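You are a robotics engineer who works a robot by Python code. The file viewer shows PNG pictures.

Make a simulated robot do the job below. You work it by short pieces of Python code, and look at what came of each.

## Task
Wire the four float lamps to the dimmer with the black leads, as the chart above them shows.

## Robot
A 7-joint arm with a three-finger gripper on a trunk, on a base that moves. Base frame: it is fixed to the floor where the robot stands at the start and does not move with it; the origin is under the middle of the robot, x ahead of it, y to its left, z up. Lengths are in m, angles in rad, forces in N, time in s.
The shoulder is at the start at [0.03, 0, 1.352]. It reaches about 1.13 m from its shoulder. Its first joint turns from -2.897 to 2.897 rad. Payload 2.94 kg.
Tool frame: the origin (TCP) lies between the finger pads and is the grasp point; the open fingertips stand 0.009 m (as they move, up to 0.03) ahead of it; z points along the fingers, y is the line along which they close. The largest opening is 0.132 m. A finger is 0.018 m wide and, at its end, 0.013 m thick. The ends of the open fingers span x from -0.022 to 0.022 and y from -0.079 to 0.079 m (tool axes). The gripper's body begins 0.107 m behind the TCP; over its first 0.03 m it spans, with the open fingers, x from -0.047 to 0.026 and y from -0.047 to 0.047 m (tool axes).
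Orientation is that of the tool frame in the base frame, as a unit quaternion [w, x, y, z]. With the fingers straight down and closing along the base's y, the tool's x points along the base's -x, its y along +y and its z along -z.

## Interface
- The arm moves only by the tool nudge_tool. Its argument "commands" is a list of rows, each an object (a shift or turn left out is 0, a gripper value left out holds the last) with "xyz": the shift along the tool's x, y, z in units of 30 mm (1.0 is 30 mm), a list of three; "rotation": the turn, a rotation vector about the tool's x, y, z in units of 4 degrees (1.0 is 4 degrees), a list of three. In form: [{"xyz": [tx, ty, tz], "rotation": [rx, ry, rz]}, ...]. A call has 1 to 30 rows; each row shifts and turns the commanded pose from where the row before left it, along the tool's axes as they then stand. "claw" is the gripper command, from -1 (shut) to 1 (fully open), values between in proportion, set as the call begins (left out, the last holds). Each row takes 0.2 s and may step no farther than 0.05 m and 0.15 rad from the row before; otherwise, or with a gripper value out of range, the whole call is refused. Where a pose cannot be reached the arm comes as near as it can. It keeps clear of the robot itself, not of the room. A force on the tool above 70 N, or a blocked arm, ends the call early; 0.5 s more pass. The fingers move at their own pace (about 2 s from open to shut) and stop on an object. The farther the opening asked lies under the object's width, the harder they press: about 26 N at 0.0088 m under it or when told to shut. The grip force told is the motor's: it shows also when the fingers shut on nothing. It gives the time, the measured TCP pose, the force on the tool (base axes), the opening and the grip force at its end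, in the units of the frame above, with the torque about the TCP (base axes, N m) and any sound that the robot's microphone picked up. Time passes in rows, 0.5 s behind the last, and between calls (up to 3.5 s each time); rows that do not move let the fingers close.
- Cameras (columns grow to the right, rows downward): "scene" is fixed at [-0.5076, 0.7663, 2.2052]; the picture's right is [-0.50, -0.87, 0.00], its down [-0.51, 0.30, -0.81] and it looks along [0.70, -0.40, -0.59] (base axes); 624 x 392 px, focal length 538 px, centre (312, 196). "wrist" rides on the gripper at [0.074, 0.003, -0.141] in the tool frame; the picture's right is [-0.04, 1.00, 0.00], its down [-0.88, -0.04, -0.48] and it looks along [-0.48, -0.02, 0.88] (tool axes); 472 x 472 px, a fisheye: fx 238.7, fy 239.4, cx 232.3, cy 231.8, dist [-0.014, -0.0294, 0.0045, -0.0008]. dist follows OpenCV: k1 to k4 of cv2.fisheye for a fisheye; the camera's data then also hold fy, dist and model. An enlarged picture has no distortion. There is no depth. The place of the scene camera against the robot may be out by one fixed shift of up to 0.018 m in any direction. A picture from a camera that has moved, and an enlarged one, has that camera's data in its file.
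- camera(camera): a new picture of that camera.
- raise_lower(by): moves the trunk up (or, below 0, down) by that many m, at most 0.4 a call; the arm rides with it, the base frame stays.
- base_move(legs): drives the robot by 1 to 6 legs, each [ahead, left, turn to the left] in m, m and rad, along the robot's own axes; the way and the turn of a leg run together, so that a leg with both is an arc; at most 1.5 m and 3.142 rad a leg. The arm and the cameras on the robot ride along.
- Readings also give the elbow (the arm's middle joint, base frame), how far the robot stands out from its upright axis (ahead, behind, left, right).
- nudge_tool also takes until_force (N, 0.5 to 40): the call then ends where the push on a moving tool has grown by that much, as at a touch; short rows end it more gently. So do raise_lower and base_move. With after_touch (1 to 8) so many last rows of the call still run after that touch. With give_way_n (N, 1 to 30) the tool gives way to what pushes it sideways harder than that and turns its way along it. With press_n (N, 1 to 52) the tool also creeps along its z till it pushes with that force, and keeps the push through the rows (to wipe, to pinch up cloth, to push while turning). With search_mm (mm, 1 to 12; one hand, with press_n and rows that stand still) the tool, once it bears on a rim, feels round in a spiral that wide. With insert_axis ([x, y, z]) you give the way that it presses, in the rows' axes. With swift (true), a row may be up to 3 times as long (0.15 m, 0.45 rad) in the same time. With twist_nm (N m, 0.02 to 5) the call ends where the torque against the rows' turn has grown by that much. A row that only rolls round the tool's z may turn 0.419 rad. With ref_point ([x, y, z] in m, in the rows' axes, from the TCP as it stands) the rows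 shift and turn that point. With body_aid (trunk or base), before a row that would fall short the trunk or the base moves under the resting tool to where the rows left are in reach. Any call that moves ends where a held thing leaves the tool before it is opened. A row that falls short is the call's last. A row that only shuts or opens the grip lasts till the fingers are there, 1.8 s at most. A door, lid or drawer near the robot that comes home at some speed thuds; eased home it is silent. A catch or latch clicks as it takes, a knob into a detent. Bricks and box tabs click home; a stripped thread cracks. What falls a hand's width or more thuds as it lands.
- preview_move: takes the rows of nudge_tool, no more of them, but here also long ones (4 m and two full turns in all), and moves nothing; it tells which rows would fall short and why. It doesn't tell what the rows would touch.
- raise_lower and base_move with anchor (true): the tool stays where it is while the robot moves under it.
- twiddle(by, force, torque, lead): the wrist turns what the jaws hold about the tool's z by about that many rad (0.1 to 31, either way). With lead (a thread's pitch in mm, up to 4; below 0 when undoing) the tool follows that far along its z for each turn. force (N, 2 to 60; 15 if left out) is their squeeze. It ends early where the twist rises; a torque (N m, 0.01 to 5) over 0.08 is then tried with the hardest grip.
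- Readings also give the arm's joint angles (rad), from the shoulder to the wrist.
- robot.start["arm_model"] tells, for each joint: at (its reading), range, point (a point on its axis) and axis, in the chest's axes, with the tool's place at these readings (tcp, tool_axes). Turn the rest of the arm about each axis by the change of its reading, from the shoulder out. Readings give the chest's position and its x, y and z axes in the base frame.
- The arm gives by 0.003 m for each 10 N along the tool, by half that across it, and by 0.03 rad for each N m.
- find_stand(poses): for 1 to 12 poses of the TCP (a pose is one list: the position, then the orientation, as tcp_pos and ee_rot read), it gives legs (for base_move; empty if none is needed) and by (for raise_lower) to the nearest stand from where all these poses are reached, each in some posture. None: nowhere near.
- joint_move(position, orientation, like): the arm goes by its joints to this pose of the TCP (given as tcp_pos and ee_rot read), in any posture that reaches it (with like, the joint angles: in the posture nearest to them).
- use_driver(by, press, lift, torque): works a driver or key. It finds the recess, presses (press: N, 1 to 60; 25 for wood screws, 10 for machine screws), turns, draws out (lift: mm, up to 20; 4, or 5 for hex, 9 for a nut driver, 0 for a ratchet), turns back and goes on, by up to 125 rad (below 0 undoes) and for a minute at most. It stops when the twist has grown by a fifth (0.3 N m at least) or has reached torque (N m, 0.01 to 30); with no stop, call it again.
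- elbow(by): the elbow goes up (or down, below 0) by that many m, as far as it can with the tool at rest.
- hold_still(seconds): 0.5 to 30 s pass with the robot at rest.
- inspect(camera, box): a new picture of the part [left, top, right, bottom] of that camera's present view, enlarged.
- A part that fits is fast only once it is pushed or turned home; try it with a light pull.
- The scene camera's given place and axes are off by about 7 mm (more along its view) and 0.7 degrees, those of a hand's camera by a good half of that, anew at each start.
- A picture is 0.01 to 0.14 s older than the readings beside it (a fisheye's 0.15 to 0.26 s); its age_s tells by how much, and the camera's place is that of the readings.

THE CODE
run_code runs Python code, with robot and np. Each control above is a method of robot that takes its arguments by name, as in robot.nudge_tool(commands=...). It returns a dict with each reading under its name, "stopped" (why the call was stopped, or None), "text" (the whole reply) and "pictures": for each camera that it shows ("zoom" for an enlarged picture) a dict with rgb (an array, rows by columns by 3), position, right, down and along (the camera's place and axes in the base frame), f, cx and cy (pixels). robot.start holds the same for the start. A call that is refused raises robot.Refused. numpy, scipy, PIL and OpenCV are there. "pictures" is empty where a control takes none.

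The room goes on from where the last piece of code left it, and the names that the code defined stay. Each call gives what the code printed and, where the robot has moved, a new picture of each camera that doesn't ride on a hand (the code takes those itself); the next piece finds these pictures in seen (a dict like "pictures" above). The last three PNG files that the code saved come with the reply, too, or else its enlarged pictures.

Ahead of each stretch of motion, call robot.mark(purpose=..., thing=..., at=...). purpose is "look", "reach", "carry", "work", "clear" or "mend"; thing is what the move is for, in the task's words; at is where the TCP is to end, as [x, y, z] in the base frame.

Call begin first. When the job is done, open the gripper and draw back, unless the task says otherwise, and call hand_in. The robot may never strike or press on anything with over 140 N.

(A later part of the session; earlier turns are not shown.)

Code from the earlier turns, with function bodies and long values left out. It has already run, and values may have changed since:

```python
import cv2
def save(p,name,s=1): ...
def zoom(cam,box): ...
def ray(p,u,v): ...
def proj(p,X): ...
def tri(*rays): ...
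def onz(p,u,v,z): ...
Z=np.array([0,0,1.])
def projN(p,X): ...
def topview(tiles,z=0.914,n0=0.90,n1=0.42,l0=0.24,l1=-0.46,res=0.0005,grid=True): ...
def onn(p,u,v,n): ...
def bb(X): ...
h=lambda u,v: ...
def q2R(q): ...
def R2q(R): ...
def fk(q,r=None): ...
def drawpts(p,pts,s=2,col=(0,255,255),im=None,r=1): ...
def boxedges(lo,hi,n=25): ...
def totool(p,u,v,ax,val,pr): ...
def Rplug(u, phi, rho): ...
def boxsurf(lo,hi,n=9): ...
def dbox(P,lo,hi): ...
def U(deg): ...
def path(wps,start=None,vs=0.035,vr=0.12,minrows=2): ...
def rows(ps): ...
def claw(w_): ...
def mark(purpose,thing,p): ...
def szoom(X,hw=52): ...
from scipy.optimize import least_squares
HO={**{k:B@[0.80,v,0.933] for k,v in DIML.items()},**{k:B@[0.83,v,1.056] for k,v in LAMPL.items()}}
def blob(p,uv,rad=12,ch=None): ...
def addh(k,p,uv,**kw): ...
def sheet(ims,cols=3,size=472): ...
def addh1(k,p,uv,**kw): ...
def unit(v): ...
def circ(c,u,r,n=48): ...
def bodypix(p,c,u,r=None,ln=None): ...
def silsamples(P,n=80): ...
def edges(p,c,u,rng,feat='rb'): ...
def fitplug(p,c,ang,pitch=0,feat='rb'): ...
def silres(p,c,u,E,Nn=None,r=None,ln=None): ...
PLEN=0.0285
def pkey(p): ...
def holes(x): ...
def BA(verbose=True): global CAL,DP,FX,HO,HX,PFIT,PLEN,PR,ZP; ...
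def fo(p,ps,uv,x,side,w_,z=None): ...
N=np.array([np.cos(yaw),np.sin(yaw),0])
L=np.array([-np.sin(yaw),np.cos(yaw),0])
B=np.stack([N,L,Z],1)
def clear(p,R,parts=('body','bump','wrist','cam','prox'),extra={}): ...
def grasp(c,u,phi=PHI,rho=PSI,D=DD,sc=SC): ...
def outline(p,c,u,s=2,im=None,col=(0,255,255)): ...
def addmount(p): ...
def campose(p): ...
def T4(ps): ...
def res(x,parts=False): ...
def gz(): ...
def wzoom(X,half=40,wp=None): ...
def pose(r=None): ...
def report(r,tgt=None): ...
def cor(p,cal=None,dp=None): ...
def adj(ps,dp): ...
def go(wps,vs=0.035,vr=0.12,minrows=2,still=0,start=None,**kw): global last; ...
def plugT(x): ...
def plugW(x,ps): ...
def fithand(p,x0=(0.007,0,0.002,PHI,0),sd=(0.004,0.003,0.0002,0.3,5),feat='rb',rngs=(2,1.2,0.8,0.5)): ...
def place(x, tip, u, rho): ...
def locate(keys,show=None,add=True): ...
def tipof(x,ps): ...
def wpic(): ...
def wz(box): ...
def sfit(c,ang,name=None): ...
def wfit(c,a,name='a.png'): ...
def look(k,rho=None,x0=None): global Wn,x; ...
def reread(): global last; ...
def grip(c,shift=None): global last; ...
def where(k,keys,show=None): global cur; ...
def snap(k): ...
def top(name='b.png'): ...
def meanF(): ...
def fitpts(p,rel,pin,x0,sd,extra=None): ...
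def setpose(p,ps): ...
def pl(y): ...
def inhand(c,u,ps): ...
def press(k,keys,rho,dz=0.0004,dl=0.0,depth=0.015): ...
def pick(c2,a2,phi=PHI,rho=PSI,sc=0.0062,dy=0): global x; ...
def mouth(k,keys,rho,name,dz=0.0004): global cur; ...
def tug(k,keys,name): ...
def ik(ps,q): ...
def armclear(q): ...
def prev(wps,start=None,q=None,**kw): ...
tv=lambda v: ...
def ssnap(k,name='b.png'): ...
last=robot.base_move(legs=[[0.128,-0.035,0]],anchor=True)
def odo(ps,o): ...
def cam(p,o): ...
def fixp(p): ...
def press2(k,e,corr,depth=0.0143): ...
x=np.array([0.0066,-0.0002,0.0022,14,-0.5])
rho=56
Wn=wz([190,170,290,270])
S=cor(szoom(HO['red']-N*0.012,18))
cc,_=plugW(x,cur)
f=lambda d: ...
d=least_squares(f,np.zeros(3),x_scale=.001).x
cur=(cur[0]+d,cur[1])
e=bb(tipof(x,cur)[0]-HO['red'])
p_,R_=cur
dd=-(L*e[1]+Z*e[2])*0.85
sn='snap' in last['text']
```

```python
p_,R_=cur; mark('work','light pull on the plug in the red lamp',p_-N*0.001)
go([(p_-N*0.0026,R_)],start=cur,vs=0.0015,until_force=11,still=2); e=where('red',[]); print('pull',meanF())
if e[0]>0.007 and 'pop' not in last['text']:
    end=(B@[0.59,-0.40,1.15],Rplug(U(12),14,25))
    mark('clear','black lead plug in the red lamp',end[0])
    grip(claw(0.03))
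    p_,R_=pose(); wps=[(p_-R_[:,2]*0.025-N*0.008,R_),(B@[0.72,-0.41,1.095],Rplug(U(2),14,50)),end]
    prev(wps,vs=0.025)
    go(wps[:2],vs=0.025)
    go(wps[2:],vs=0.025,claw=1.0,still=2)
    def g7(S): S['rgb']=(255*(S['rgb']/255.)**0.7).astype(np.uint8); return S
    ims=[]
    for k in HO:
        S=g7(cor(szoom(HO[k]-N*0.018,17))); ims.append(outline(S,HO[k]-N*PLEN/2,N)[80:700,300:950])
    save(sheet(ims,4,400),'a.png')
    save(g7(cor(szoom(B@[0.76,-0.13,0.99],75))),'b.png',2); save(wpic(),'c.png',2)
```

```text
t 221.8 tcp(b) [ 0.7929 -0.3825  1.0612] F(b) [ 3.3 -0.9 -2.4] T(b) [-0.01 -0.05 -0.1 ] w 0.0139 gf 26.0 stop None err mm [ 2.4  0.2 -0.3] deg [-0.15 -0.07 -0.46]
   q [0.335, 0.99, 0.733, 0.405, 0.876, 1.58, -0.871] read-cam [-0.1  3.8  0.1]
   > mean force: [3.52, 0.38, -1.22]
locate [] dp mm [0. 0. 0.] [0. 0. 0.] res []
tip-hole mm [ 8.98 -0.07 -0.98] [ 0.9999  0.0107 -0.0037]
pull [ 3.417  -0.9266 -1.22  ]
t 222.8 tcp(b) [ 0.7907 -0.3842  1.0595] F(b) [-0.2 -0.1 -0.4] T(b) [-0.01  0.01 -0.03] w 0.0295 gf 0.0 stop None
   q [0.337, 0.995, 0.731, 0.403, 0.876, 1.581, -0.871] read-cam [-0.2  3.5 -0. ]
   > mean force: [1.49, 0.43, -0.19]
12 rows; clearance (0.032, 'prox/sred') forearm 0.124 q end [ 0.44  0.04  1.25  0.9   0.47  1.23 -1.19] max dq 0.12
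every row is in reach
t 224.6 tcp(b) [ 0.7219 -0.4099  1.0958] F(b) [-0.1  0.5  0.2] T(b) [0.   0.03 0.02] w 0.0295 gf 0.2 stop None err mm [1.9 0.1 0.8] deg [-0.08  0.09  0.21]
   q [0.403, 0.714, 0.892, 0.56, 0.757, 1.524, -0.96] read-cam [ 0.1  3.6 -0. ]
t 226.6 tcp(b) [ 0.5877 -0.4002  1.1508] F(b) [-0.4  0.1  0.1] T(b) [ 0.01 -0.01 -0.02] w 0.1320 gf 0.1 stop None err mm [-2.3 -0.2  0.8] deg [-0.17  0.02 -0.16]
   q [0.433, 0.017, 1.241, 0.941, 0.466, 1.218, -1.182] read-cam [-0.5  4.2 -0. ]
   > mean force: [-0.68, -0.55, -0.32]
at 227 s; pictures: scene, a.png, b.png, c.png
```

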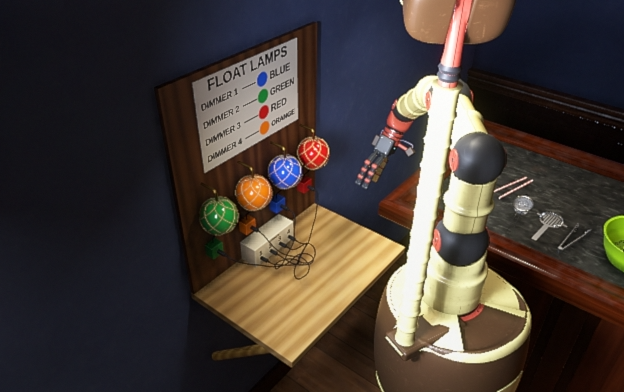

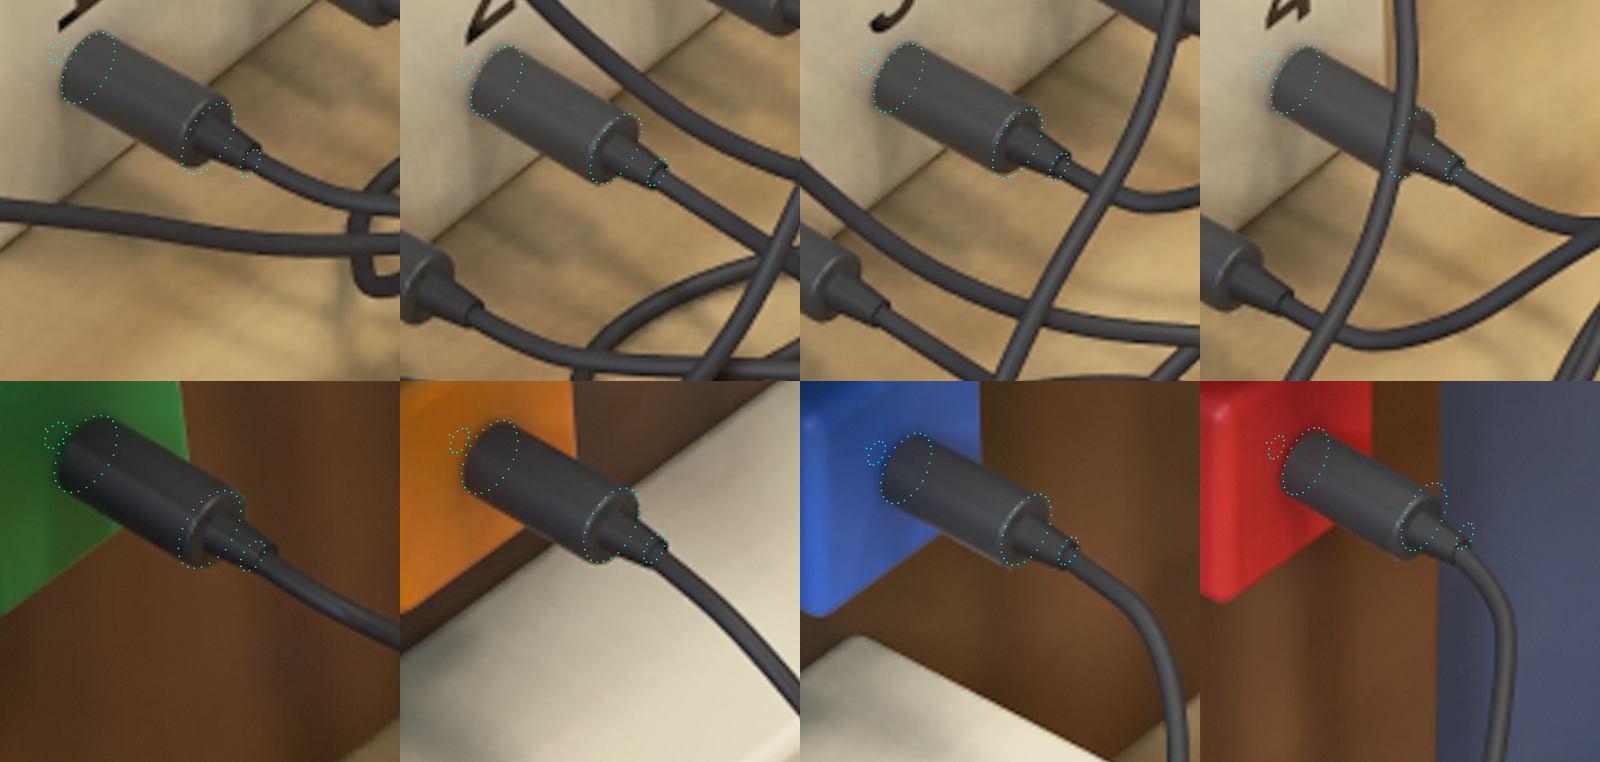

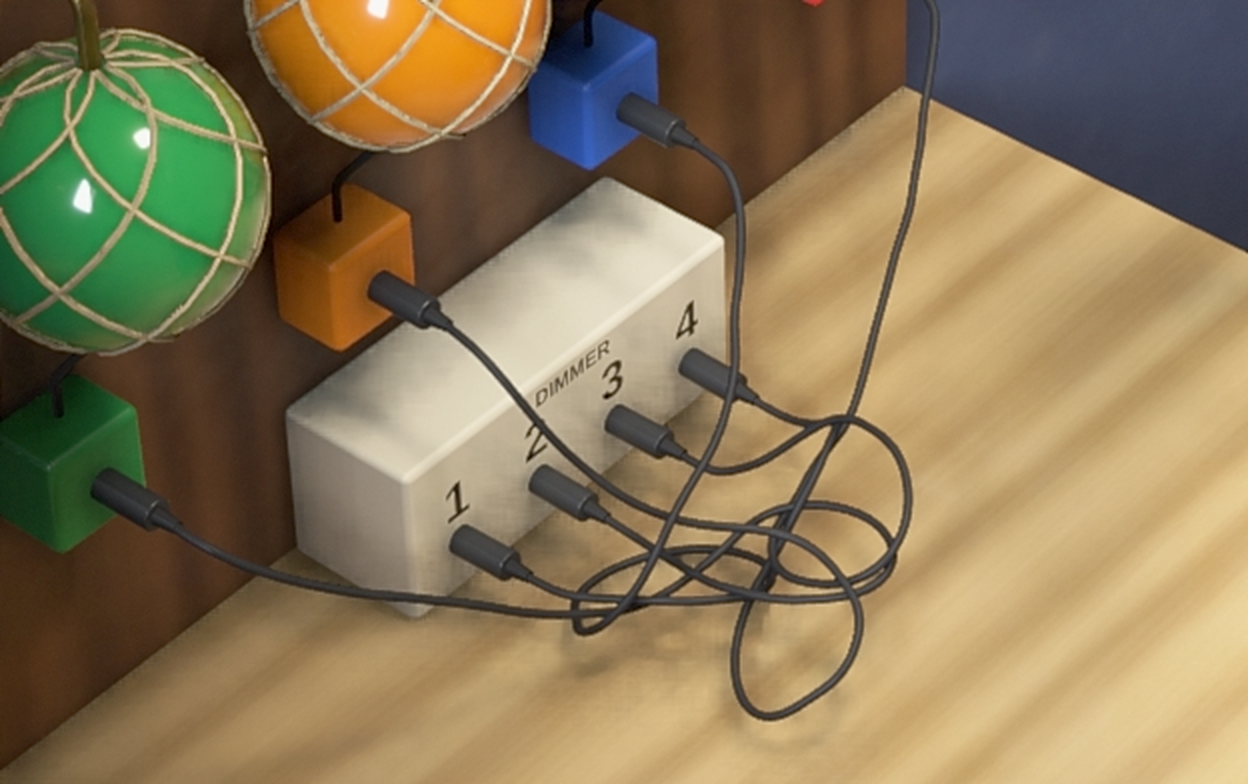

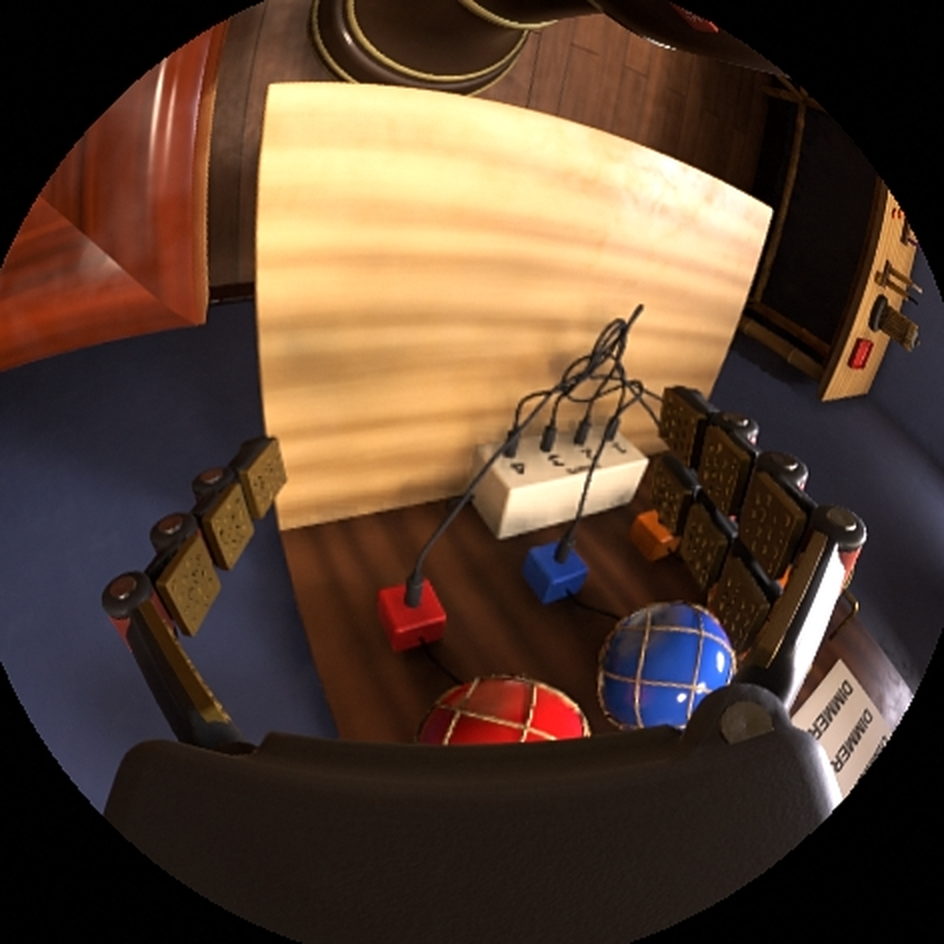

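```python
before={k:szoom(HO[k]-N*0.018,17) for k in HO}
last=robot.hold_still(seconds=3); report(last)
ims=[]
for k in HO:
    S=szoom(HO[k]-N*0.018,17); u,v=proj(cor(S),HO[k]-N*0.022).astype(int)
    A_,B_=[cv2.cvtColor(p['rgb'],cv2.COLOR_RGB2GRAY).astype(np.float32) for p in (before[k],S)]
    m=cv2.matchTemplate(B_[v-65:v+65,u-85:u+85],A_[v-55:v+55,u-75:u+75],cv2.TM_CCOEFF_NORMED); print(k,np.array(np.unravel_index(m.argmax(),m.shape))-10,round(float(m.max()),3))
p=wzoom(HO['red']-N*0.01,22); save(outline(g7(cor(p)),HO['red']-N*PLEN/2,N),'a.png')
save(zoom('scene',[150,20,420,370]),'b.png',2)
```

```text
t 229.6 tcp(b) [ 0.5872 -0.4     1.1511] F(b) [0.9 0.1 0.3] T(b) [ 0.01  0.01 -0.01] w 0.1320 gf 0.1 stop None
   q [0.433, 0.017, 1.241, 0.941, 0.466, 1.22, -1.182] read-cam [-0.5  4.2 -0. ]
   > mean force: [-0.11, 0.08, -0.12]
1 [0 0] 0.999
2 [0 0] 0.999
3 [0 0] 0.999
4 [0 0] 1.0
green [0 0] 0.992
orange [0 0] 1.0
blue [0 0] 0.99
red [0 0] 0.989
at 230 s; pictures: scene, a.png, b.png
```

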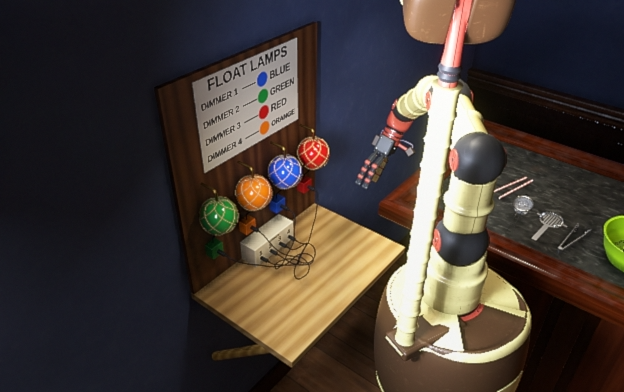

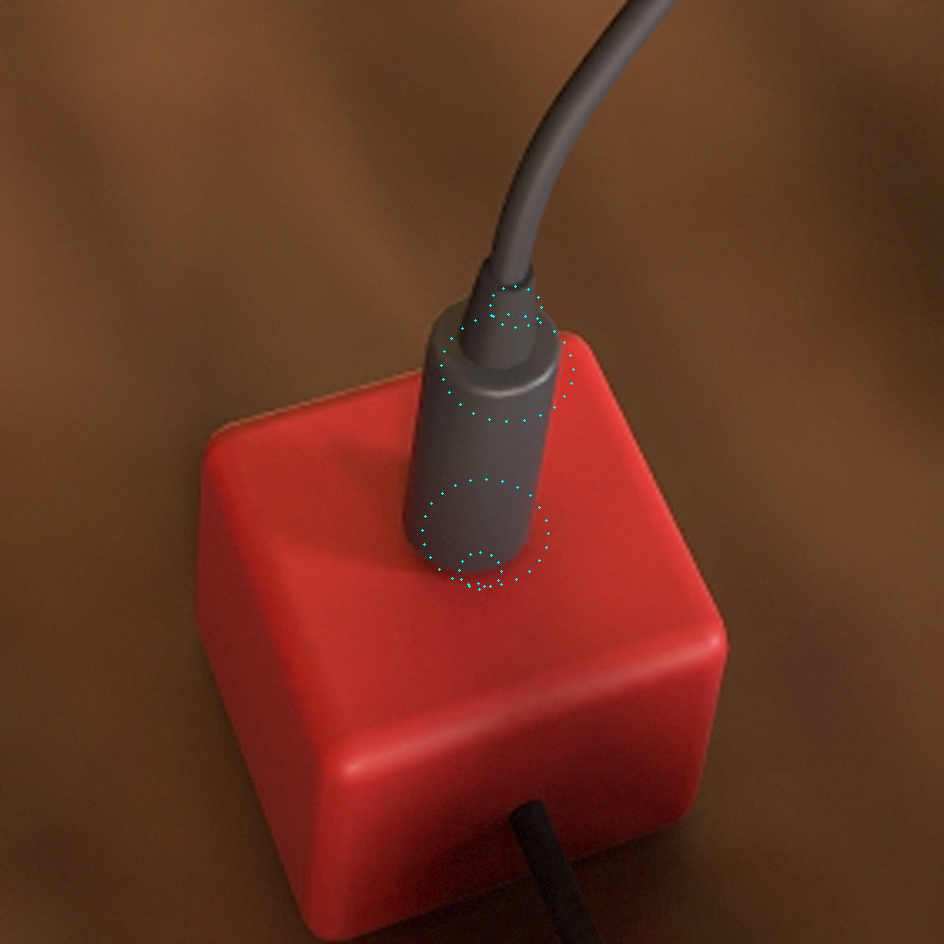

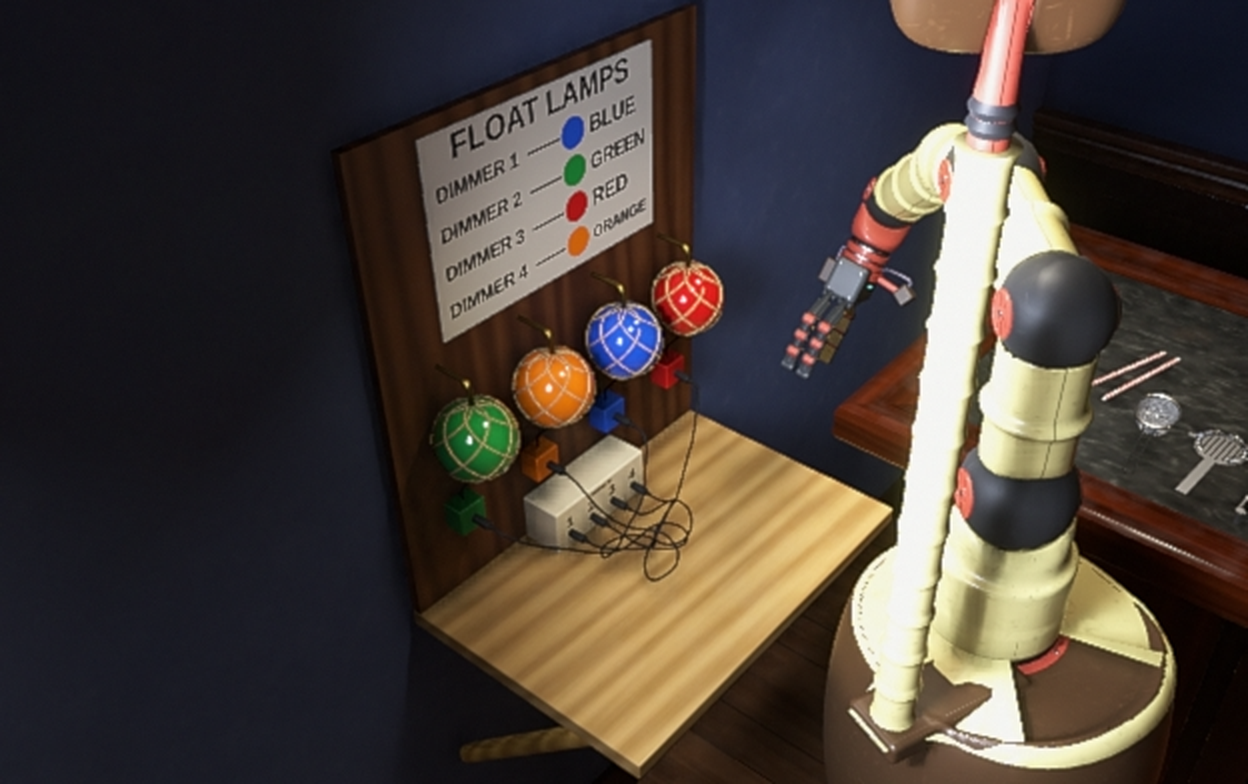

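Request:
hand_in()

```text
Handed in.
```

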